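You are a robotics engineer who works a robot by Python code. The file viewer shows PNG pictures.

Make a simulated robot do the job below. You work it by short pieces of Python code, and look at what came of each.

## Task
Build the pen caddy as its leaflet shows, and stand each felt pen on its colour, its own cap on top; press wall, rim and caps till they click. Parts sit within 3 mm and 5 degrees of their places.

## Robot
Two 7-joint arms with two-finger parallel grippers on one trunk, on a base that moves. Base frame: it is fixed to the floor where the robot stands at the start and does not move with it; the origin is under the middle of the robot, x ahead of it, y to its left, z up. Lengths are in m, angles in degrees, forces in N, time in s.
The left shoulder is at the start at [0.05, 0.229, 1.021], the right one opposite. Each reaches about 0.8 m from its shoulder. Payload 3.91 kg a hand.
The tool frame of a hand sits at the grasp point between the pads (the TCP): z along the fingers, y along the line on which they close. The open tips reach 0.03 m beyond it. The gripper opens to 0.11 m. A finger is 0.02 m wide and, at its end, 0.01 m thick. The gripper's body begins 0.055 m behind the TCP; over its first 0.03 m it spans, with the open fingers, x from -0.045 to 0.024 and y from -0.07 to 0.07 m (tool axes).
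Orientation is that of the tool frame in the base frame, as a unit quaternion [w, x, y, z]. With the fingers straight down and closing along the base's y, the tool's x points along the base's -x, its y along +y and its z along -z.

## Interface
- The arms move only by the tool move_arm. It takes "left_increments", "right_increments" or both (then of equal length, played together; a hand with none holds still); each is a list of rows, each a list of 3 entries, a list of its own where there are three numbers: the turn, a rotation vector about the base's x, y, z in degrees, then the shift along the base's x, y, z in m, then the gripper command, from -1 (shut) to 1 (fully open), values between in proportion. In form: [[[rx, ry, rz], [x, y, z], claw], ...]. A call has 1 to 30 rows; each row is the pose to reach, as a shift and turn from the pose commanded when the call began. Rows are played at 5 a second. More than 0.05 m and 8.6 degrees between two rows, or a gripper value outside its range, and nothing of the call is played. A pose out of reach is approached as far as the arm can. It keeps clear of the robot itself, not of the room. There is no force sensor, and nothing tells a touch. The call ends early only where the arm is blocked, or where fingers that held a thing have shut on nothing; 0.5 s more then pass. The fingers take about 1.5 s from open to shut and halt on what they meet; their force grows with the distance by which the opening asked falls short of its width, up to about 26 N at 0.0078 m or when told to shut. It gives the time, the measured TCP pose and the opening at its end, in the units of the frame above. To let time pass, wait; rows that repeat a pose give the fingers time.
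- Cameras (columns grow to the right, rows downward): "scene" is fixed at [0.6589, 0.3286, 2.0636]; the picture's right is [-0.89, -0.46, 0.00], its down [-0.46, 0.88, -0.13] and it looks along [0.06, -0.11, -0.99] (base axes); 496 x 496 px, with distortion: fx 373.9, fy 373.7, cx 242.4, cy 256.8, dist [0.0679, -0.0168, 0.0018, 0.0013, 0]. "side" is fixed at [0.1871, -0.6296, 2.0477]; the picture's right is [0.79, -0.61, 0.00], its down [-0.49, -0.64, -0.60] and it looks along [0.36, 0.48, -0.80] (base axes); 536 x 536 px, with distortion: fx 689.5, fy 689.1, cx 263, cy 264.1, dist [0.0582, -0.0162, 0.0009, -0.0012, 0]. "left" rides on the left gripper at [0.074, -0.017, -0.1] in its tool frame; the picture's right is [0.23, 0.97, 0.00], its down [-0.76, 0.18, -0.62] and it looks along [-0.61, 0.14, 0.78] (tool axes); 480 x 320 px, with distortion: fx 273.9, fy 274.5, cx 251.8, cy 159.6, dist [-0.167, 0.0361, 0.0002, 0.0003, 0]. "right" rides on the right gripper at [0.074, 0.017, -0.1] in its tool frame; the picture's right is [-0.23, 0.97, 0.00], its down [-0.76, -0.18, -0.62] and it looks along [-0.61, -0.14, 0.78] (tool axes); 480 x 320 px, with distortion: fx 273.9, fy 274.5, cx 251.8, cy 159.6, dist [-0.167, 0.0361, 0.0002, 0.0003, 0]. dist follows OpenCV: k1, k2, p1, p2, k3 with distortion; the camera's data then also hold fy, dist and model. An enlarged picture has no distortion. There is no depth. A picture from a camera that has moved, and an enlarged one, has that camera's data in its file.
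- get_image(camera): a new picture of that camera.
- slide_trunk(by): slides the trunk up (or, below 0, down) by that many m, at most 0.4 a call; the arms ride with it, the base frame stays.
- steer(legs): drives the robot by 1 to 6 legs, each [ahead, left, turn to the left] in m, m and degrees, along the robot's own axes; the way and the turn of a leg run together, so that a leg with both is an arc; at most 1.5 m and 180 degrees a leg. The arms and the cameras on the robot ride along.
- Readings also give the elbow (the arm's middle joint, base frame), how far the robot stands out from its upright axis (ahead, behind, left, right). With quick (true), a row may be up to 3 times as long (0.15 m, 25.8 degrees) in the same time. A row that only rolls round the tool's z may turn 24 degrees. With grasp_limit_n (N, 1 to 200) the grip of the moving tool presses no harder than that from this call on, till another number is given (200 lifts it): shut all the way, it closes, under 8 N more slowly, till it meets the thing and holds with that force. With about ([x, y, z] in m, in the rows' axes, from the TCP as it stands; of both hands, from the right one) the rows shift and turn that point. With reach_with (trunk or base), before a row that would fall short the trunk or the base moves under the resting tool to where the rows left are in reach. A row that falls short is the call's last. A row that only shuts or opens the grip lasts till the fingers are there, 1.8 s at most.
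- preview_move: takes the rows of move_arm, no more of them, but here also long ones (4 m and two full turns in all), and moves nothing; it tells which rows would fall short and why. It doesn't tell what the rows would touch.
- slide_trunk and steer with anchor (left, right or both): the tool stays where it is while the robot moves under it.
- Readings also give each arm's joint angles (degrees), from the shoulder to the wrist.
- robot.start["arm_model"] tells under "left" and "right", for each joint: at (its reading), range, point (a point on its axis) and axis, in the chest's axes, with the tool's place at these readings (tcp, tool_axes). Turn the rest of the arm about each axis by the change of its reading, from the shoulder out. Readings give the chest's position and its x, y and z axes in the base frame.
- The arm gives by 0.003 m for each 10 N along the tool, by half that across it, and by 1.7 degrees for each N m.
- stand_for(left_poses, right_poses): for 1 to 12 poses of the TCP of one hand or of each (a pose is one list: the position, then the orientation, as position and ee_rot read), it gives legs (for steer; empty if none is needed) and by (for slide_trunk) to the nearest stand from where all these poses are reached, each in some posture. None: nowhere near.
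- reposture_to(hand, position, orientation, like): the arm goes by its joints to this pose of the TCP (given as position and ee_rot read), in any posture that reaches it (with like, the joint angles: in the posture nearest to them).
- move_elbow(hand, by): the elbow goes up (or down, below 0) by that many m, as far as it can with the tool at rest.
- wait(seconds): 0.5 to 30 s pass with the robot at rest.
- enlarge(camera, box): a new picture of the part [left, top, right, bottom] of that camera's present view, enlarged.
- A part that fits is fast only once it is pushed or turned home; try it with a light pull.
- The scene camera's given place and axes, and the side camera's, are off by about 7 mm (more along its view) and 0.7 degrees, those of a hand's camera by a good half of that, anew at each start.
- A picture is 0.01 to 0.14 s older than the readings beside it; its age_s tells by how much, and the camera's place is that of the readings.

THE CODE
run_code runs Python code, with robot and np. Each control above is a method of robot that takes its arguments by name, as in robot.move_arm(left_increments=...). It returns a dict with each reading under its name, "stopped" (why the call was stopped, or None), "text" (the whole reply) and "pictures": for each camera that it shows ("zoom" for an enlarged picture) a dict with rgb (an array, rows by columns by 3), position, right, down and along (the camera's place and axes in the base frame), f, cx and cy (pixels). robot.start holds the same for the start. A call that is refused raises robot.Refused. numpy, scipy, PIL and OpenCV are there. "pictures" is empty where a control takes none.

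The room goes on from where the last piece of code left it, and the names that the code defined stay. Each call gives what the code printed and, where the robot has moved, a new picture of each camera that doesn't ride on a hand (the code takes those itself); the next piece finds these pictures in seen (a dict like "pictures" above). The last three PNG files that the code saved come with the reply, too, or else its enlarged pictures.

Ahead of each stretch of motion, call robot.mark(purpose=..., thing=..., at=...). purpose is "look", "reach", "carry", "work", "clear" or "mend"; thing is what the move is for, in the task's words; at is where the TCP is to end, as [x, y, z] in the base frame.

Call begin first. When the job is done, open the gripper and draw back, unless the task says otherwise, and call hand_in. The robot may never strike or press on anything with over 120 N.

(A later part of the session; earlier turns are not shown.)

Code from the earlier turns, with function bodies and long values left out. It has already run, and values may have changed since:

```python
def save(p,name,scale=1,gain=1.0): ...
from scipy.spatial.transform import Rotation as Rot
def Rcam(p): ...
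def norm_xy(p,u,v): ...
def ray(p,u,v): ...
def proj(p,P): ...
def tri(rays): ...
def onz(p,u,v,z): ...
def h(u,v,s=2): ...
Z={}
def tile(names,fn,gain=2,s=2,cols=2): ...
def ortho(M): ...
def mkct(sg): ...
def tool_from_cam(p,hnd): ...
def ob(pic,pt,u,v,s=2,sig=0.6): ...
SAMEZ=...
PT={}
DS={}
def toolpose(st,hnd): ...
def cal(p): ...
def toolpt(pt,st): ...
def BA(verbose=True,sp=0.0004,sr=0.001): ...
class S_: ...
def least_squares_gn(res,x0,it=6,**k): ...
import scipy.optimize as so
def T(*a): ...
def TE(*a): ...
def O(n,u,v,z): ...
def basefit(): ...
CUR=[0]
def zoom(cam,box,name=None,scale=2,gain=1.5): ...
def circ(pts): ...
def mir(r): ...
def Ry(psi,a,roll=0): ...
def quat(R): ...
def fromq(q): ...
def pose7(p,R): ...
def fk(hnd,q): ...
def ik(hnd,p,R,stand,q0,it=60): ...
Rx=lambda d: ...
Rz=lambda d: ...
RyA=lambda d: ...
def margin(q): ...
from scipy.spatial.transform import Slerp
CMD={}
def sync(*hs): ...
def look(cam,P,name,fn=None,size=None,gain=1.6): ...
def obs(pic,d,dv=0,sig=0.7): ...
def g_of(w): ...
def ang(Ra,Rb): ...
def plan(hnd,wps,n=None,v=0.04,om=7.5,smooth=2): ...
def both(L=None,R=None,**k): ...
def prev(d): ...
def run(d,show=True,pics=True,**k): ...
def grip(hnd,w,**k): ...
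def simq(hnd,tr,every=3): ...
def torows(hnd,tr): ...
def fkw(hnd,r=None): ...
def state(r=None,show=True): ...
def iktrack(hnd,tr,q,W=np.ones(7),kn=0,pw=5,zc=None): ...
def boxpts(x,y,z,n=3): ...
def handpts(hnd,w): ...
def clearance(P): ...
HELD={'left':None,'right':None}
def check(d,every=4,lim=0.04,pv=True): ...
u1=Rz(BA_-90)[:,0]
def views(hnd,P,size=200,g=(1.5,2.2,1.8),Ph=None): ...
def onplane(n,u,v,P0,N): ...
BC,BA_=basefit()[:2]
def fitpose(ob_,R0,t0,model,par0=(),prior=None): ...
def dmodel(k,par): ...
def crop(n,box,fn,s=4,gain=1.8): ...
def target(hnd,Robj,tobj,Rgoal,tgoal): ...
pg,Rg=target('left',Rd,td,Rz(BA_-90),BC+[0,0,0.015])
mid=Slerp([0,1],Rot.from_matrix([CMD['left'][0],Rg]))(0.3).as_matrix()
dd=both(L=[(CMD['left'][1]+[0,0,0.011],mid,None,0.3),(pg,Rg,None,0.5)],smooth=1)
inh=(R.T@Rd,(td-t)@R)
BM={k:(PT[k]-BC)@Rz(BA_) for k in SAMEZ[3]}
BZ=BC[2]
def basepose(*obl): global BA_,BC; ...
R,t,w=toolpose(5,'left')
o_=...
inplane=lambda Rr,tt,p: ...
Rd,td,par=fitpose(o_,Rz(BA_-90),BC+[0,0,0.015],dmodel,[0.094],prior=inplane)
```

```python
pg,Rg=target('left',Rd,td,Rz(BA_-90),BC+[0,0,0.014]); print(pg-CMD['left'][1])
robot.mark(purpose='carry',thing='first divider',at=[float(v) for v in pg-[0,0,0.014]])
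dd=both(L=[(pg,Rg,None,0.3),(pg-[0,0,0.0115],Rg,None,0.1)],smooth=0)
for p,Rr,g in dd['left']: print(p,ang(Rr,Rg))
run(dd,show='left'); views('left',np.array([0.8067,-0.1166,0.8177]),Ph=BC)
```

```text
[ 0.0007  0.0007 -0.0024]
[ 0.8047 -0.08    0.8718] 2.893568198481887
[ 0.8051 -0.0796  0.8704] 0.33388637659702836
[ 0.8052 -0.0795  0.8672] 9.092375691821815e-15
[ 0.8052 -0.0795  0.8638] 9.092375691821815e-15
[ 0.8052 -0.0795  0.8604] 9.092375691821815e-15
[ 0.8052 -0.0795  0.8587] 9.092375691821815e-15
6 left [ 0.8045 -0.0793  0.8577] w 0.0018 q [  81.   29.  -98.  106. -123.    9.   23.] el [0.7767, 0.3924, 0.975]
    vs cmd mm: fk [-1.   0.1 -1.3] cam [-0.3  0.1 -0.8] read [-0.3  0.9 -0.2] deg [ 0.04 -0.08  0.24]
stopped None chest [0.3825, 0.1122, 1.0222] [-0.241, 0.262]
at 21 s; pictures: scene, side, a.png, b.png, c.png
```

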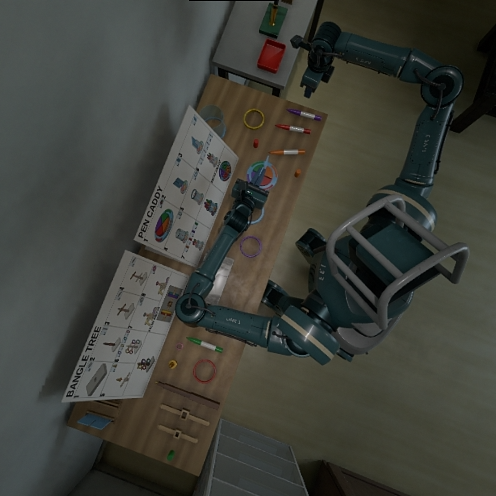

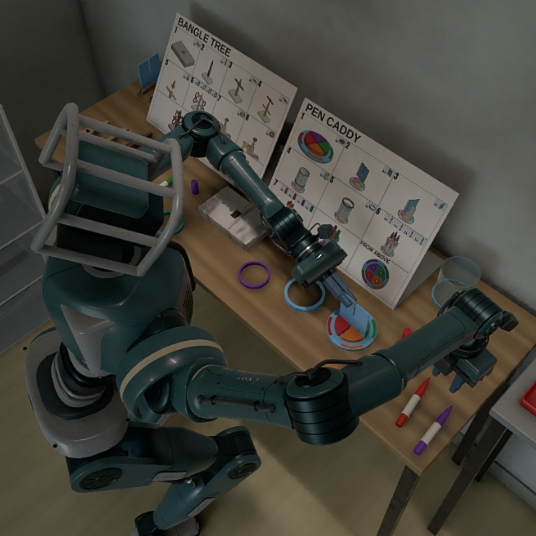

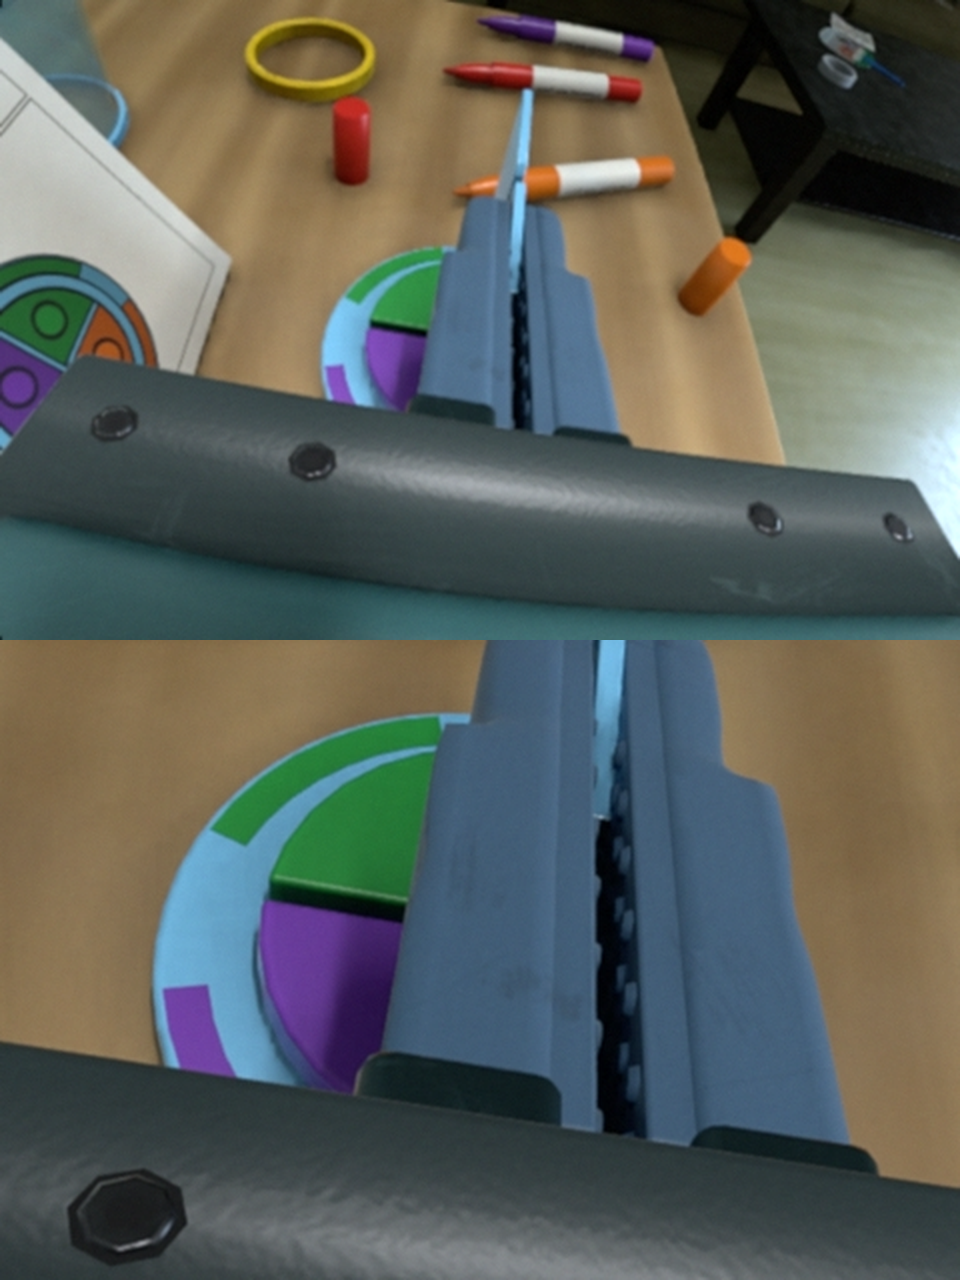

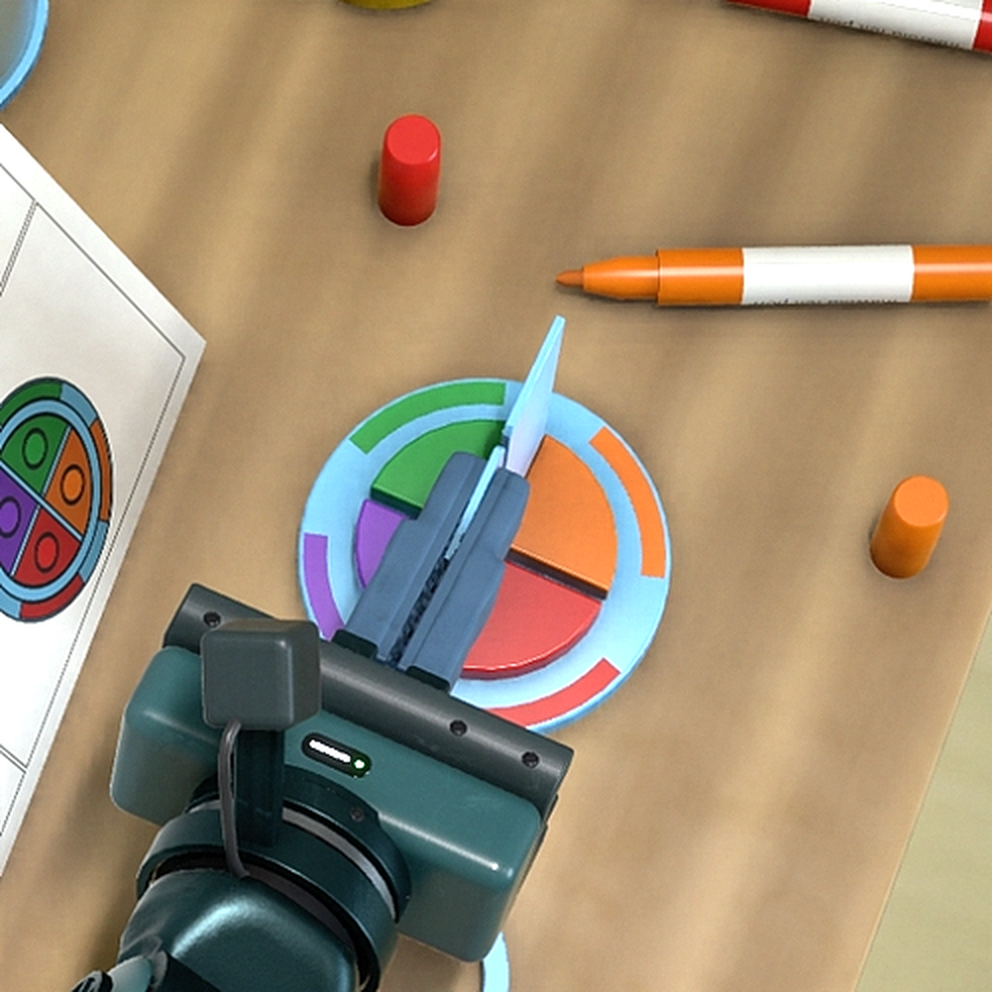

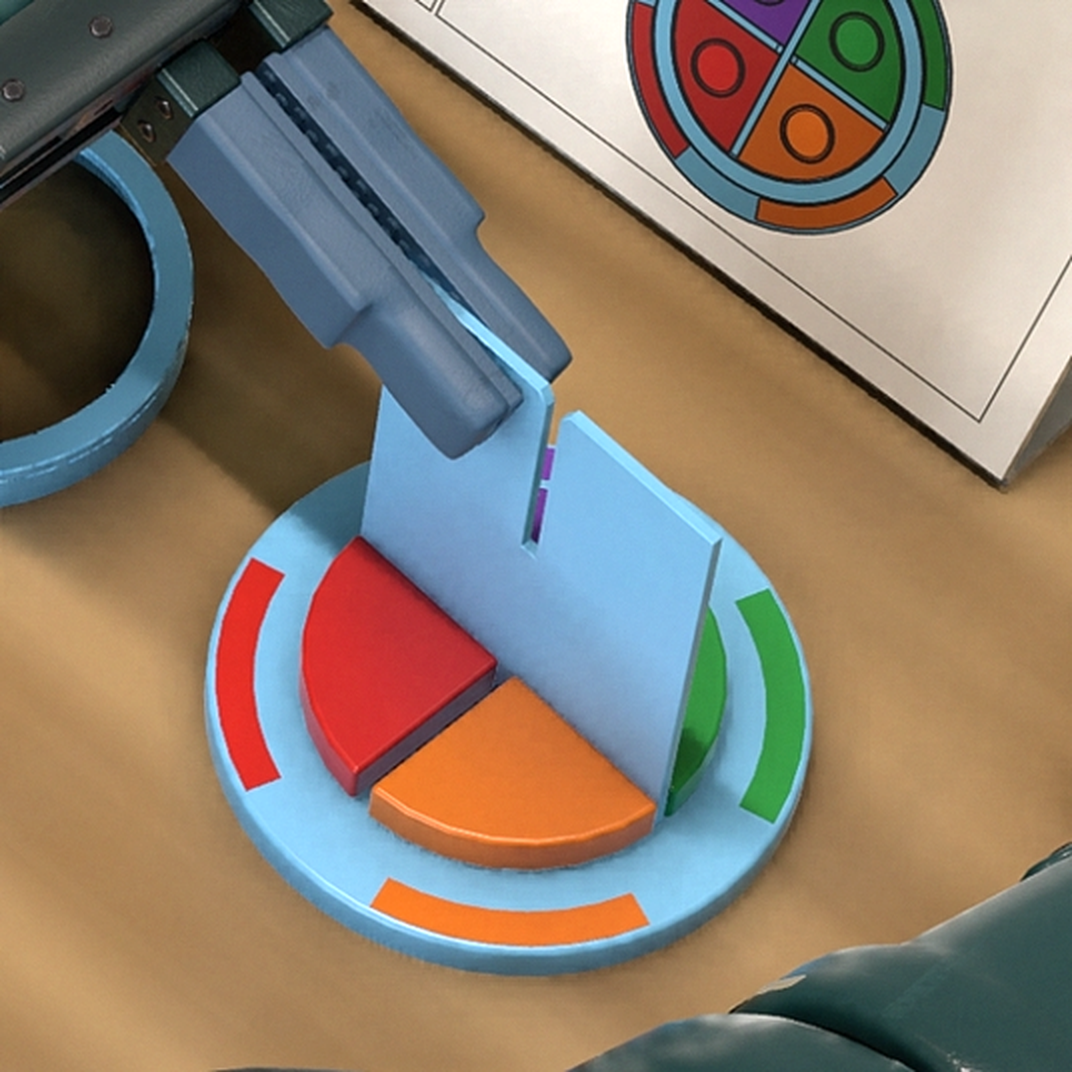

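```python
basepose(('si6_a',{'r_o1':(247,790),'r_o2':(253,558),'o_o1':(649,924),'o_o2':(371,906),'g_o1':(769,590),'g_o2':(773,823)}))
obs('sc6_a',{('left','bf',1,-1):(212,619),('left','bn',1,1):(458,727),('left','bf',1,1):(530,759)})
obs('si6_a',{('left','bf',1,1):(13,90),('left','bn',1,1):(101,27),('left','fs',1,1):(166,108),('left','fs',-1,1):(147,132)})
obs('l6',{'orcap_top':(734,253),'red_tip':(443,71),'or_tip':(453,192),'redcap_top':(351,108)},sig=0.8)
SD=BA(sp=0.0006,sr=0.002); print(DS[(6,'left')],basefit()[:2])
BZ=basefit()[0][2]
basepose(('si6_a',{'r_o1':(247,790),'r_o2':(253,558),'o_o1':(649,924),'o_o2':(371,906),'g_o1':(769,590),'g_o2':(773,823)}))
R,t,w=toolpose(6,'left')
o_=[('si6_a',(1,-1,1),713,545),('si6_a',(1,1,1),722,540),('si6_a',(0,-1,0.495),528,549),('sc6_a',(1,0,1),560,318),('l6',(1,0,1),527,90),('si6_a',(-0.0045,0,1),546,385),('si6_a',(0.0045,0,1),574,413)]
HD=0.093
Rd,td,par=fitpose(o_,Rz(BA_-90),BC+[0,0,0.003],dmodel,prior=inplane)
print(td,Rot.from_matrix(Rd).as_euler('ZXY',degrees=True),'rel',(td-BC)@Rz(BA_),'top',(td+Rd@[0,0,HD]-BC)@Rz(BA_))
for uv in[(657,805),(361,535)]: print((onplane('si6_a',*uv,td-0.0015*Rd[:,1],Rd[:,1])-BC)@Rz(BA_))
print(TE(('si6_a',717.5,542.5),('sc6_a',560,318),('l6',527,90)))
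```

```text
base [ 0.8068 -0.1168  0.7677] 2.96 max res 0.4
rms 0.5055663622291398
scene [ 0.0133  0.2296 -0.0911] [-0.234  -6.6382 18.6341]
side [-0.1121 -0.3138  0.4954] [-2.4653 -1.0529 -5.1794]
left [ 0.2339 -0.5313  0.1103] [0.1423 0.8527 5.0527]
right [-0.2471 -0.2311 -0.5506] [-1.1154 -0.0826  4.1536]
{'fs': array([ 0.0055,  0.0162, -0.0487]), 'bf': array([ 0.0234,  0.046 , -0.0646]), 'bn': array([ 0.0233,  0.0253, -0.0645]), 'tip': array([0.0097, 0.0009, 0.0297])}
[-0.0003  0.0014 -0.0009  0.0001  0.      0.0002] (array([ 0.8068, -0.1166,  0.7674]), np.float64(2.8060849377727877))
base [ 0.8068 -0.1169  0.7674] 2.95 max res 0.4
res [-0.4  0.5  1.2 -1.8 -0.9  0.3  0.4 -0.2  0.4  0.7 -2.1 -0.9  2.4  1.6  0.4  0.4 -0.3] par [] sd deg [0.24 0.12 0.13] mm [0.23 0.36 0.26]
[ 0.8065 -0.1158  0.7695] [-87.1085  -0.1182   0.464 ] rel [-0.0002  0.0011  0.002 ] top [-0.      0.0003  0.095 ]
[-0.0017 -0.0377  0.0088]
[-0.0017  0.038   0.0087]
(array([ 0.8088, -0.1545,  0.8622]), array([0.3, 0.2, 0.4]))
at 21 s; pictures: none, as the robot has not moved
```

```python
R,p=CMD['left']
run({'left':[(p+[0,-0.0002,-0.0023],R,-1.0)]},pics=False)
robot.mark(purpose='clear',thing='first divider',at=[0.80,-0.03,0.90])
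grip('left',0.016,show='left')
n=CUR[0]; V0=np.array([0.8067,-0.1166,0.8177])
look('scene',V0,f'sc{n}_a','b.png',gain=2.2); look('side',V0,f'si{n}_a','c.png',gain=1.8);
```

```text
7 left [ 0.8047 -0.0793  0.8555] w 0.0156 q [  80.   29.  -98.  105. -124.    9.   23.] el [0.7782, 0.397, 0.9693]
    vs cmd mm: fk [-0.3  0.4 -0.9] cam [-0.7  0.1 -0.9] read [-0.6  0.8 -0.8] deg [-0.03 -0.15  0.26]
stopped None chest [0.3825, 0.1122, 1.0222] [-0.241, 0.262]
at 22 s; pictures: scene, side, b.png, c.png
```

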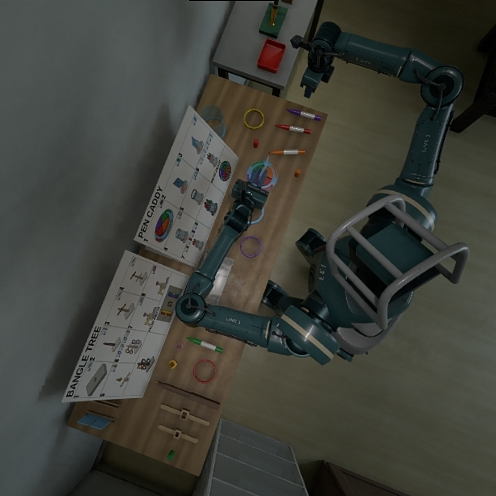

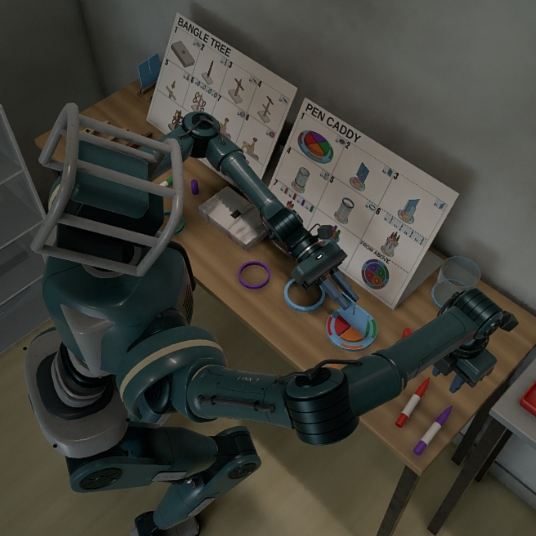

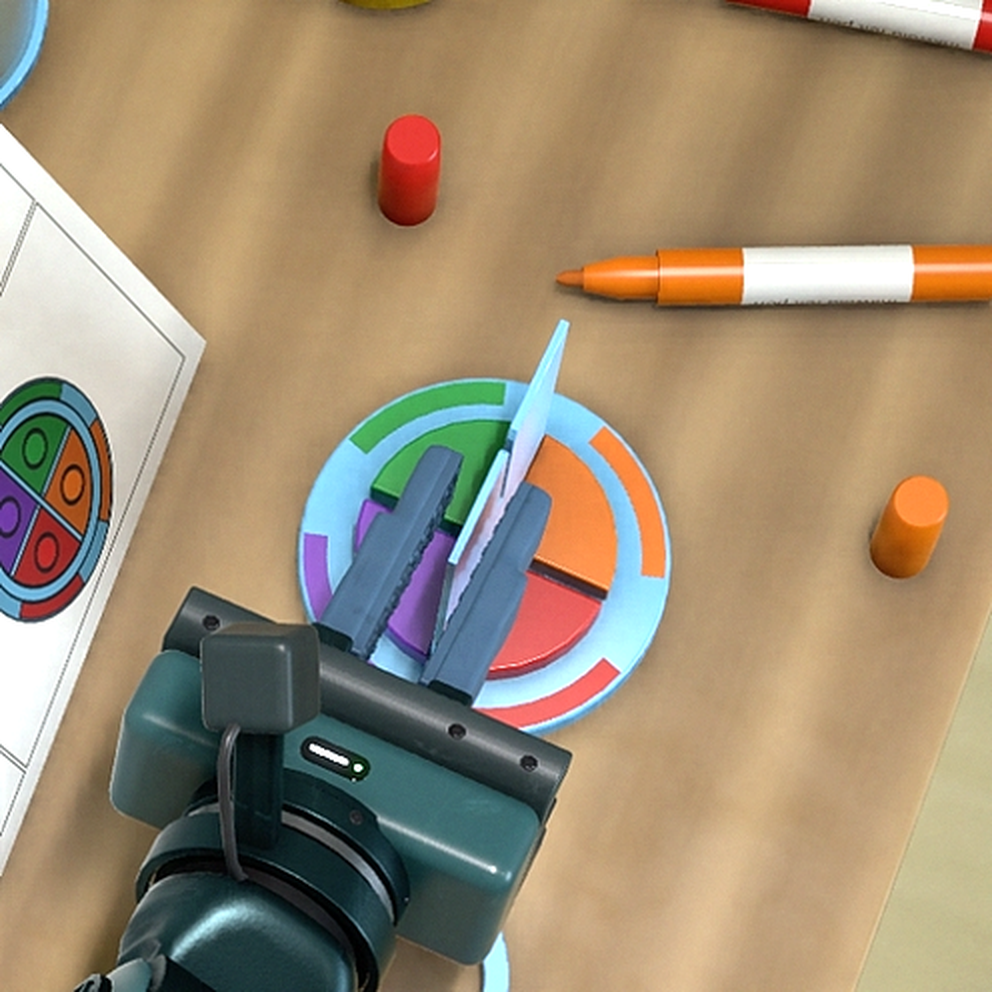

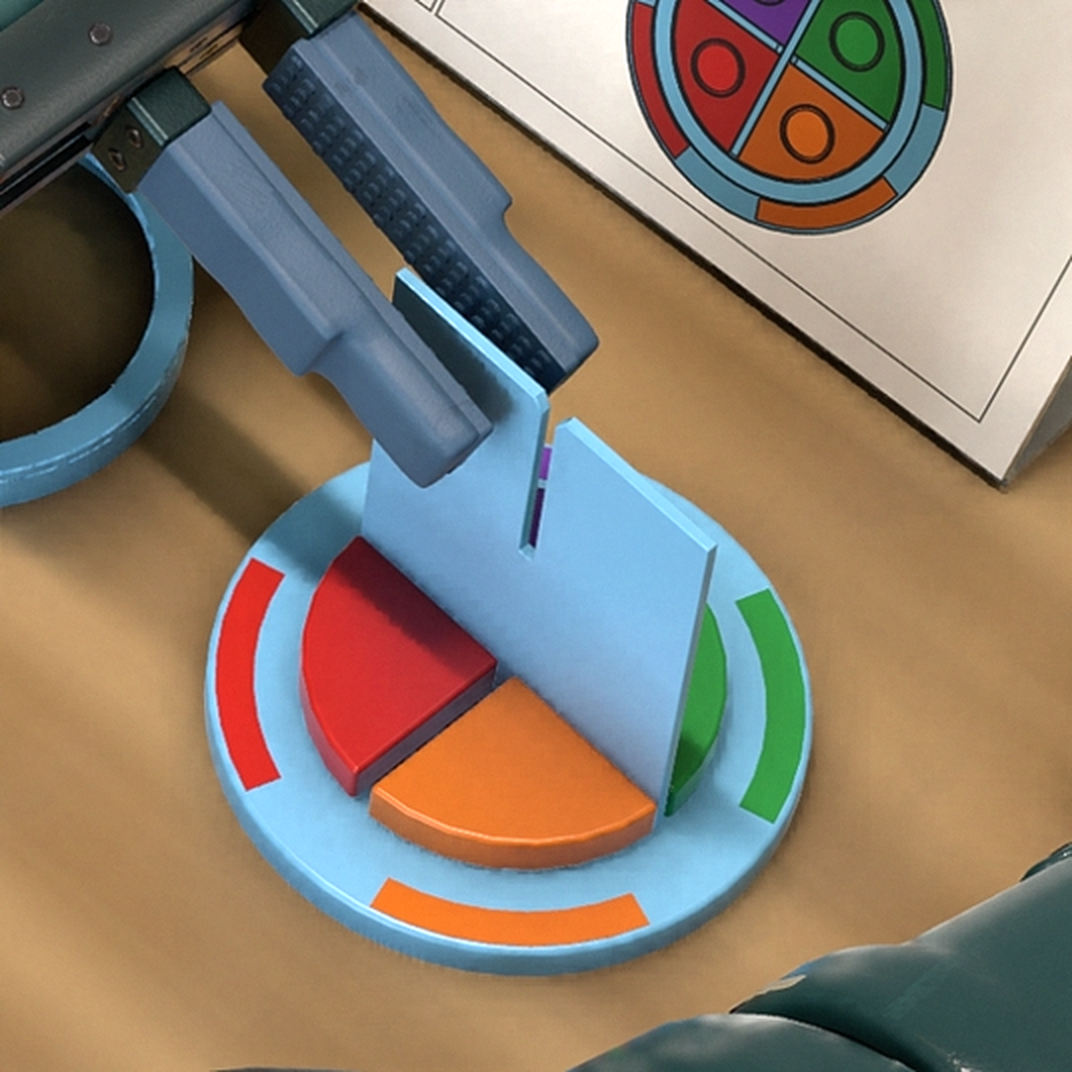

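```python
HELD['left']=None
gA=np.array([0.8628,0.8312,0.859]); RA=Ry(11.2,45); preA=gA-0.055*RA[:,2]
R,p=CMD['left']
dd=both(L=[(p-0.035*u1+[0,0,0.03],R,0.024,0.6),([0.815,0.2,0.95],Ry(-66,52),0.026),([0.805,0.5,0.97],Ry(-30,45),None),([0.79,0.79,0.94],Ry(7,45),None),(preA,RA,0.024,0.6)],v=0.045)
check(dd,every=4,pv=False)
robot.mark(purpose='reach',thing='second divider',at=[float(v) for v in gA])
run(dd,show='left'); n=CUR[0]
look('left',gA+[0.02,0.0,-0.06],f'l{n}_a',size=200); tile([f'l{n}',f'l{n}_a'],'a.png',gain=1.8)
look('scene',V0,f'sc{n}_a','b.png',gain=2.2); look('side',V0,f'si{n}_a','c.png',gain=1.8);
```

```text
left {}
   0 [ 0.8046 -0.0646  0.8681] [  84.   31. -100.  108. -121.    8.   23.] 0.0 el [0.776 0.409 0.988]
   4 [0.8091 0.0757 0.9177] [ 106.   56. -112.  127. -101.   16.   16.] 0.0 el [0.71  0.527 1.068]
   8 [0.8131 0.2504 0.9529] [ 123.   89. -111.  135.  -80.   47.   -1.] 0.0 el [0.569 0.622 1.03 ]
   12 [0.8073 0.4289 0.9651] [ 127.  114. -100.  128.  -79.   72.   -8.] 0.0 el [0.459 0.628 0.954]
   16 [0.7995 0.6071 0.9589] [126. 122. -92. 111. -86.  80. -16.] 0.0 el [0.418 0.616 0.932]
   20 [0.796  0.7746 0.9361] [125. 119. -92.  85. -95.  75. -21.] 0.0 el [0.43  0.621 0.942]
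   23 [0.8246 0.8236 0.8979] [ 127.  114. -101.   71.  -95.   65.  -22.] 0.0 el [0.458 0.627 0.953]
8 left [0.824  0.8242 0.8981] w 0.0239 q [ 126.  114. -101.   71.  -95.   64.  -22.] el [0.4581, 0.6281, 0.9542]
    vs cmd mm: fk [-0.8  0.4  0.6] cam [-0.5  0.9 -0.7] read [-0.4  0.8  0. ] deg [-0.05 -0.02  0.18]
stopped None chest [0.3825, 0.1122, 1.0218] [-0.241, 0.262]
at 28 s; pictures: scene, side, a.png, b.png, c.png
```

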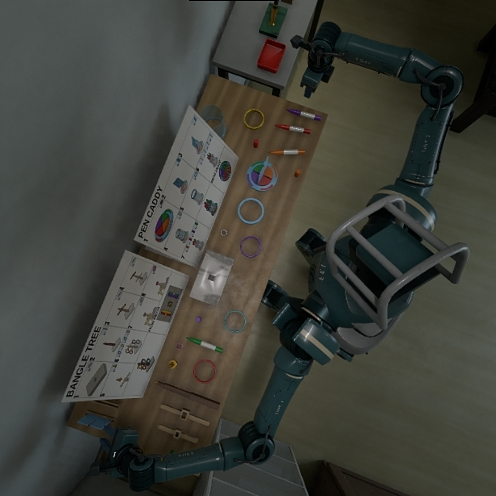

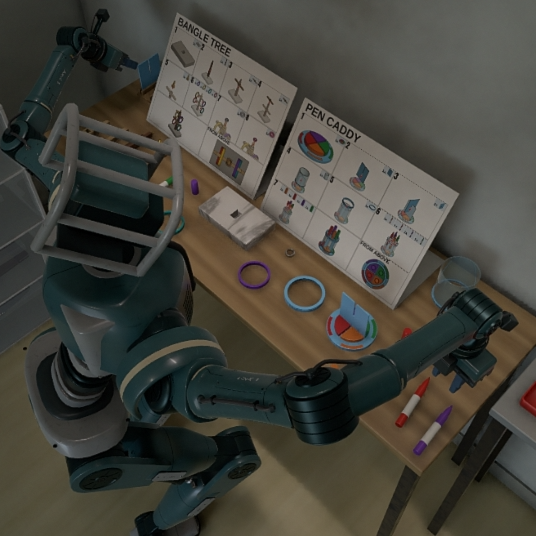

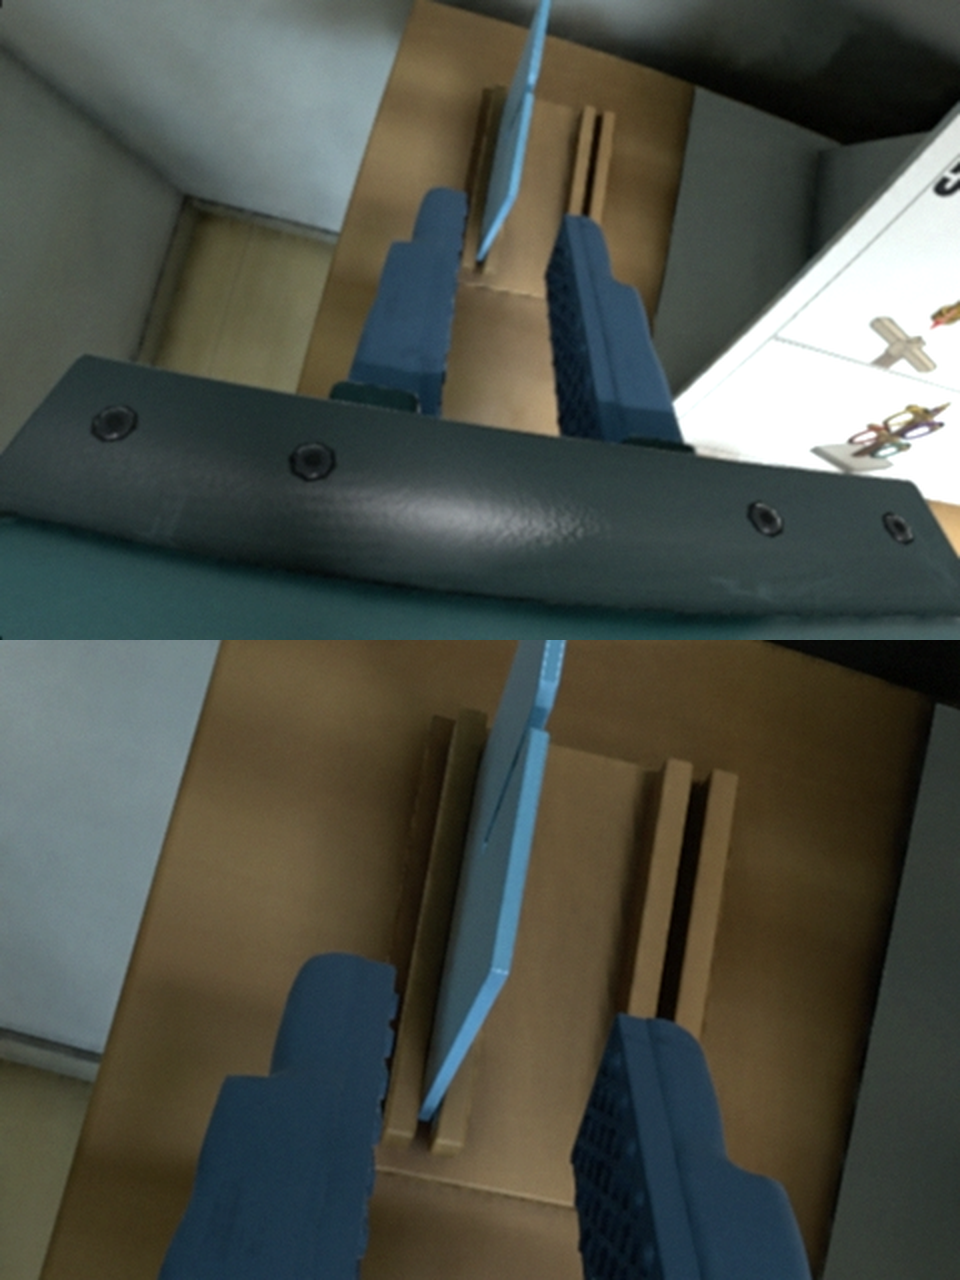

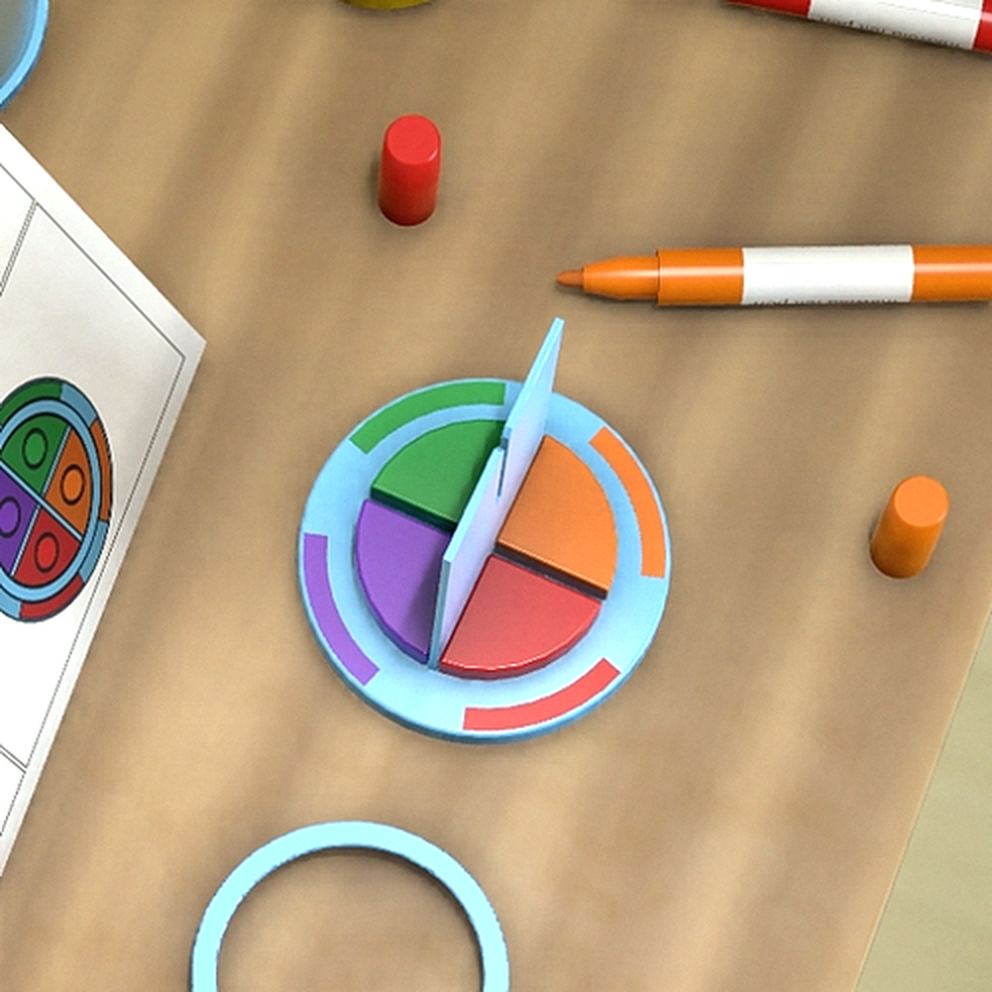

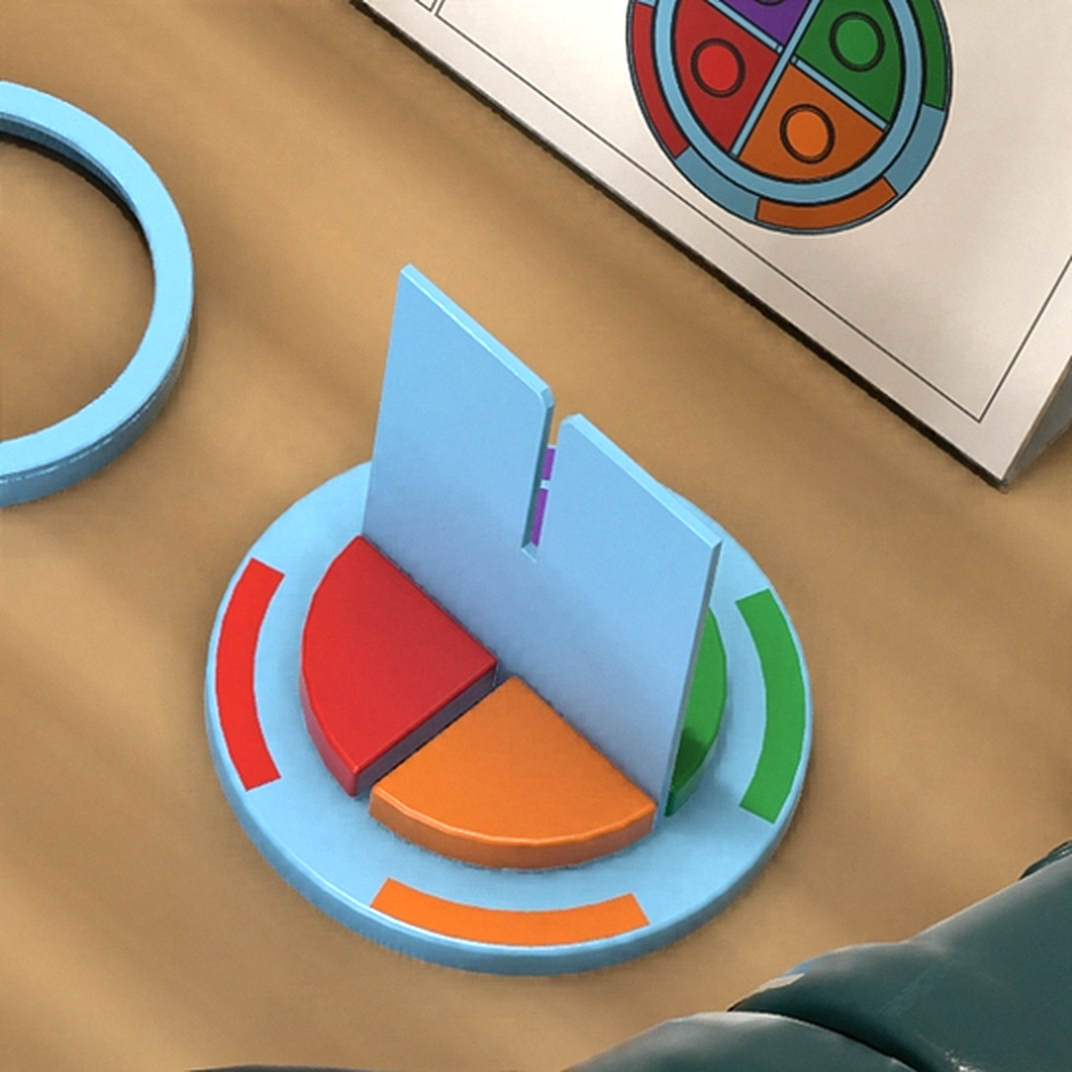

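```python
a=TE(('si8_a',717,545),('sc8_a',559,320)); b=TE(('si8_a',406,267),('sc8_a',448,558)); print(a,b); D1top=(a[0]+b[0])/2; print('div1 top rel',(D1top-BC)@Rz(BA_))
look('scene',gA+[0.03,0,-0.03],'sc8_r','b.png',gain=2.5); look('side',gA+[0.0,0,0.0],'si8_r','c.png',gain=2.5)
R,t,w=toolpose(8,'left'); F=Rz(11.2)
for nm,uv,z in [('top front',(499,971),0.859),('top mid',(540,730),0.8585),('bot front',(425,1120),0.766),('rail L in front',(413,1136),0.781),('rail R in front',(437,1141),0.781),('B rail back',(691,763),0.781),('B rail back',(714,770),0.781),('B rail',(658,1010),0.781),('B rail',(678,1010),0.781)]:
    print(nm,(O('l8_a',uv[0],uv[1]-640,z)-t)@F)
```

```text
(array([ 0.8089, -0.1543,  0.8605]), array([0.1, 0.1])) (array([ 0.8047, -0.0792,  0.862 ]), array([0.2, 0.2]))
div1 top rel [0.     0.0001 0.0938]
top front [ 0.0389 -0.0014 -0.0391]
top mid [ 0.0739 -0.0015 -0.0396]
bot front [ 0.0385 -0.0017 -0.1321]
rail L in front [ 0.0314  0.0011 -0.1171]
rail R in front [ 0.0314 -0.0037 -0.1171]
B rail back [ 0.1204 -0.0424 -0.1171]
B rail back [ 0.1201 -0.0475 -0.1171]
B rail [ 0.0667 -0.0434 -0.1171]
B rail [ 0.0676 -0.0475 -0.1171]
at 28 s; pictures: b.png, c.png
```

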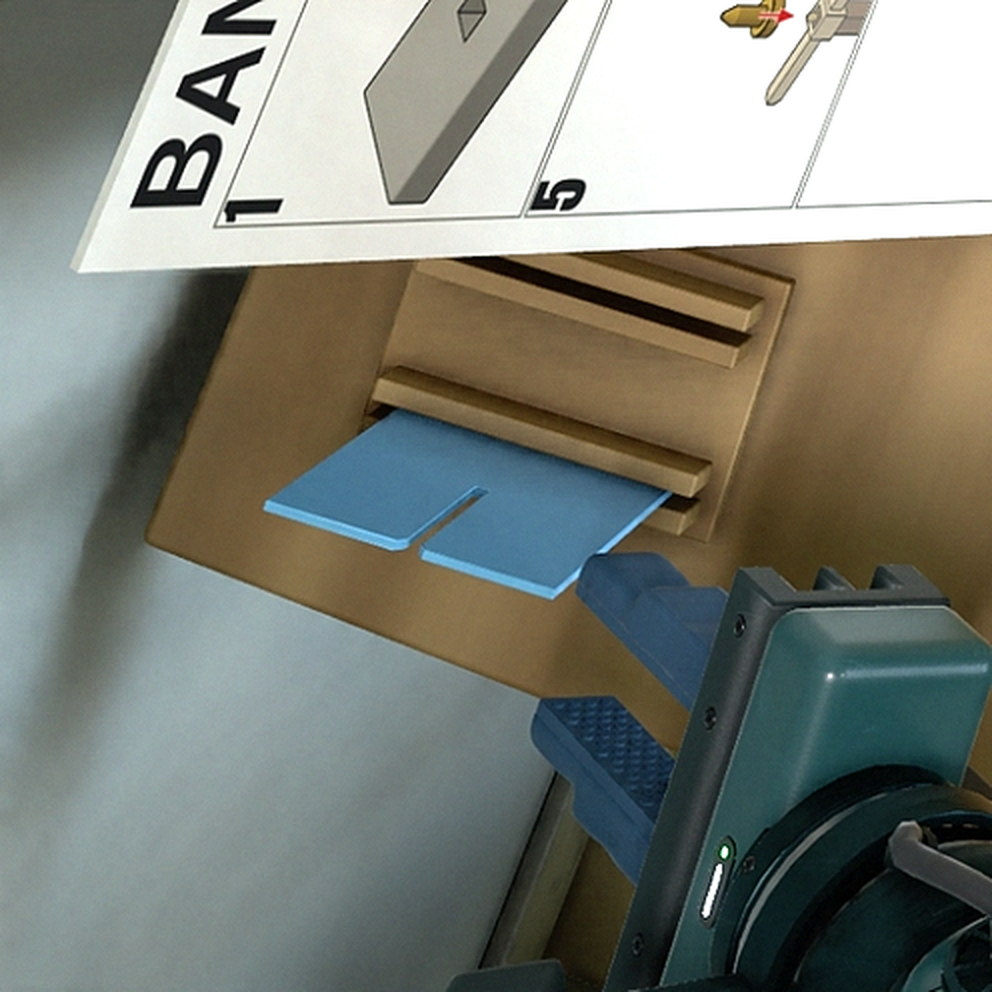

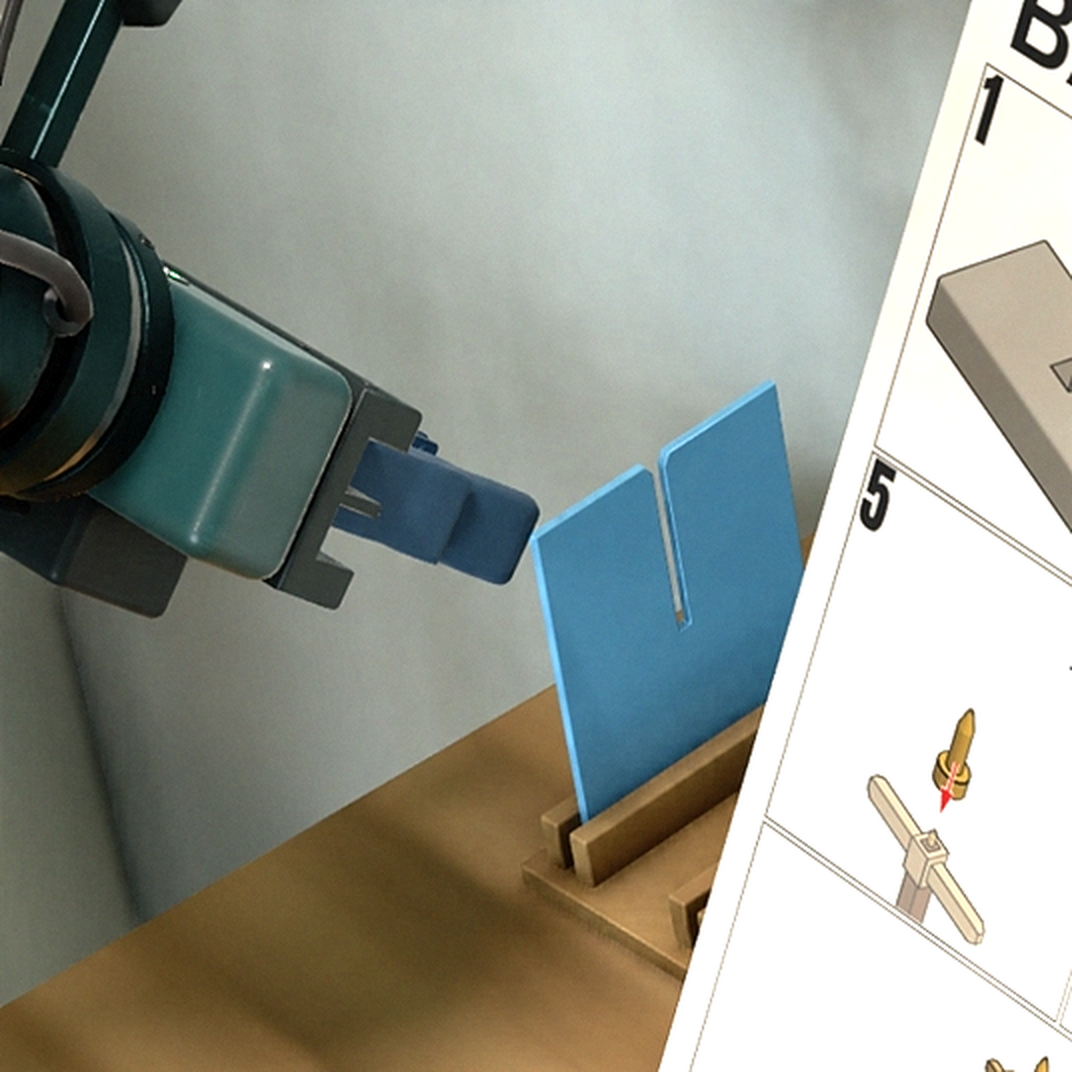

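```python
HD=0.0938
cornerA=t+F@[0.0389,-0.0015,-0.0391]
pg=CMD['left'][1]+F@[0.0389,-0.0013,-0.0391]+0.009*RA[:,2]
run(both(L=[(pg,Ry(11.1,45),0.018,0.5)]),pics=False)
grip('left',0,show='left')
R,t,w=toolpose(CUR[0],'left'); print('corner in tool',(cornerA-t)@R)
robot.mark(purpose='carry',thing='second divider',at=[0.85,0.13,0.98])
run(both(L=[(pg+[0,0,0.026],None,None,0.2)]),show='left'); n=CUR[0]
tile([f'l{n-1}',f'l{n}'],'a.png',gain=1.6); look('scene',gA+[0.03,0,0],f'sc{n}_a','b.png',gain=2.5); look('side',gA+[0.02,0,0.0],f'si{n}_a','c.png',gain=2.5);
```

```text
TRUNK MOVED
9 left [0.868  0.831  0.8518] w 0.002 q [ 131.  107. -117.   61.  -88.   54.  -26.] el [0.4954, 0.6309, 0.964]
    vs cmd mm: fk [-1.5 -0.4 -1.6] cam [-1.6  0.1  0.9] read [-0.6  0.2  1. ] deg [-0.05  0.11  0.26]
stopped None chest [0.3824, 0.1107, 1.0186] [-0.241, 0.262]
corner in tool [ 0.0011 -0.0004 -0.009 ]
10 left [0.8681 0.8311 0.8772] w 0.0018 q [ 129.  106. -112.   62.  -90.   57.  -24.] el [0.4963, 0.6322, 0.9696]
    vs cmd mm: fk [-1.4 -0.2 -1.8] cam [-1.4  0.5 -0.2] read [-0.5 -0.3 -0.3] deg [-0.01  0.13  0.27]
stopped None chest [0.3824, 0.1107, 1.0186] [-0.241, 0.262]
at 32 s; pictures: scene, side, a.png, b.png, c.png
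```

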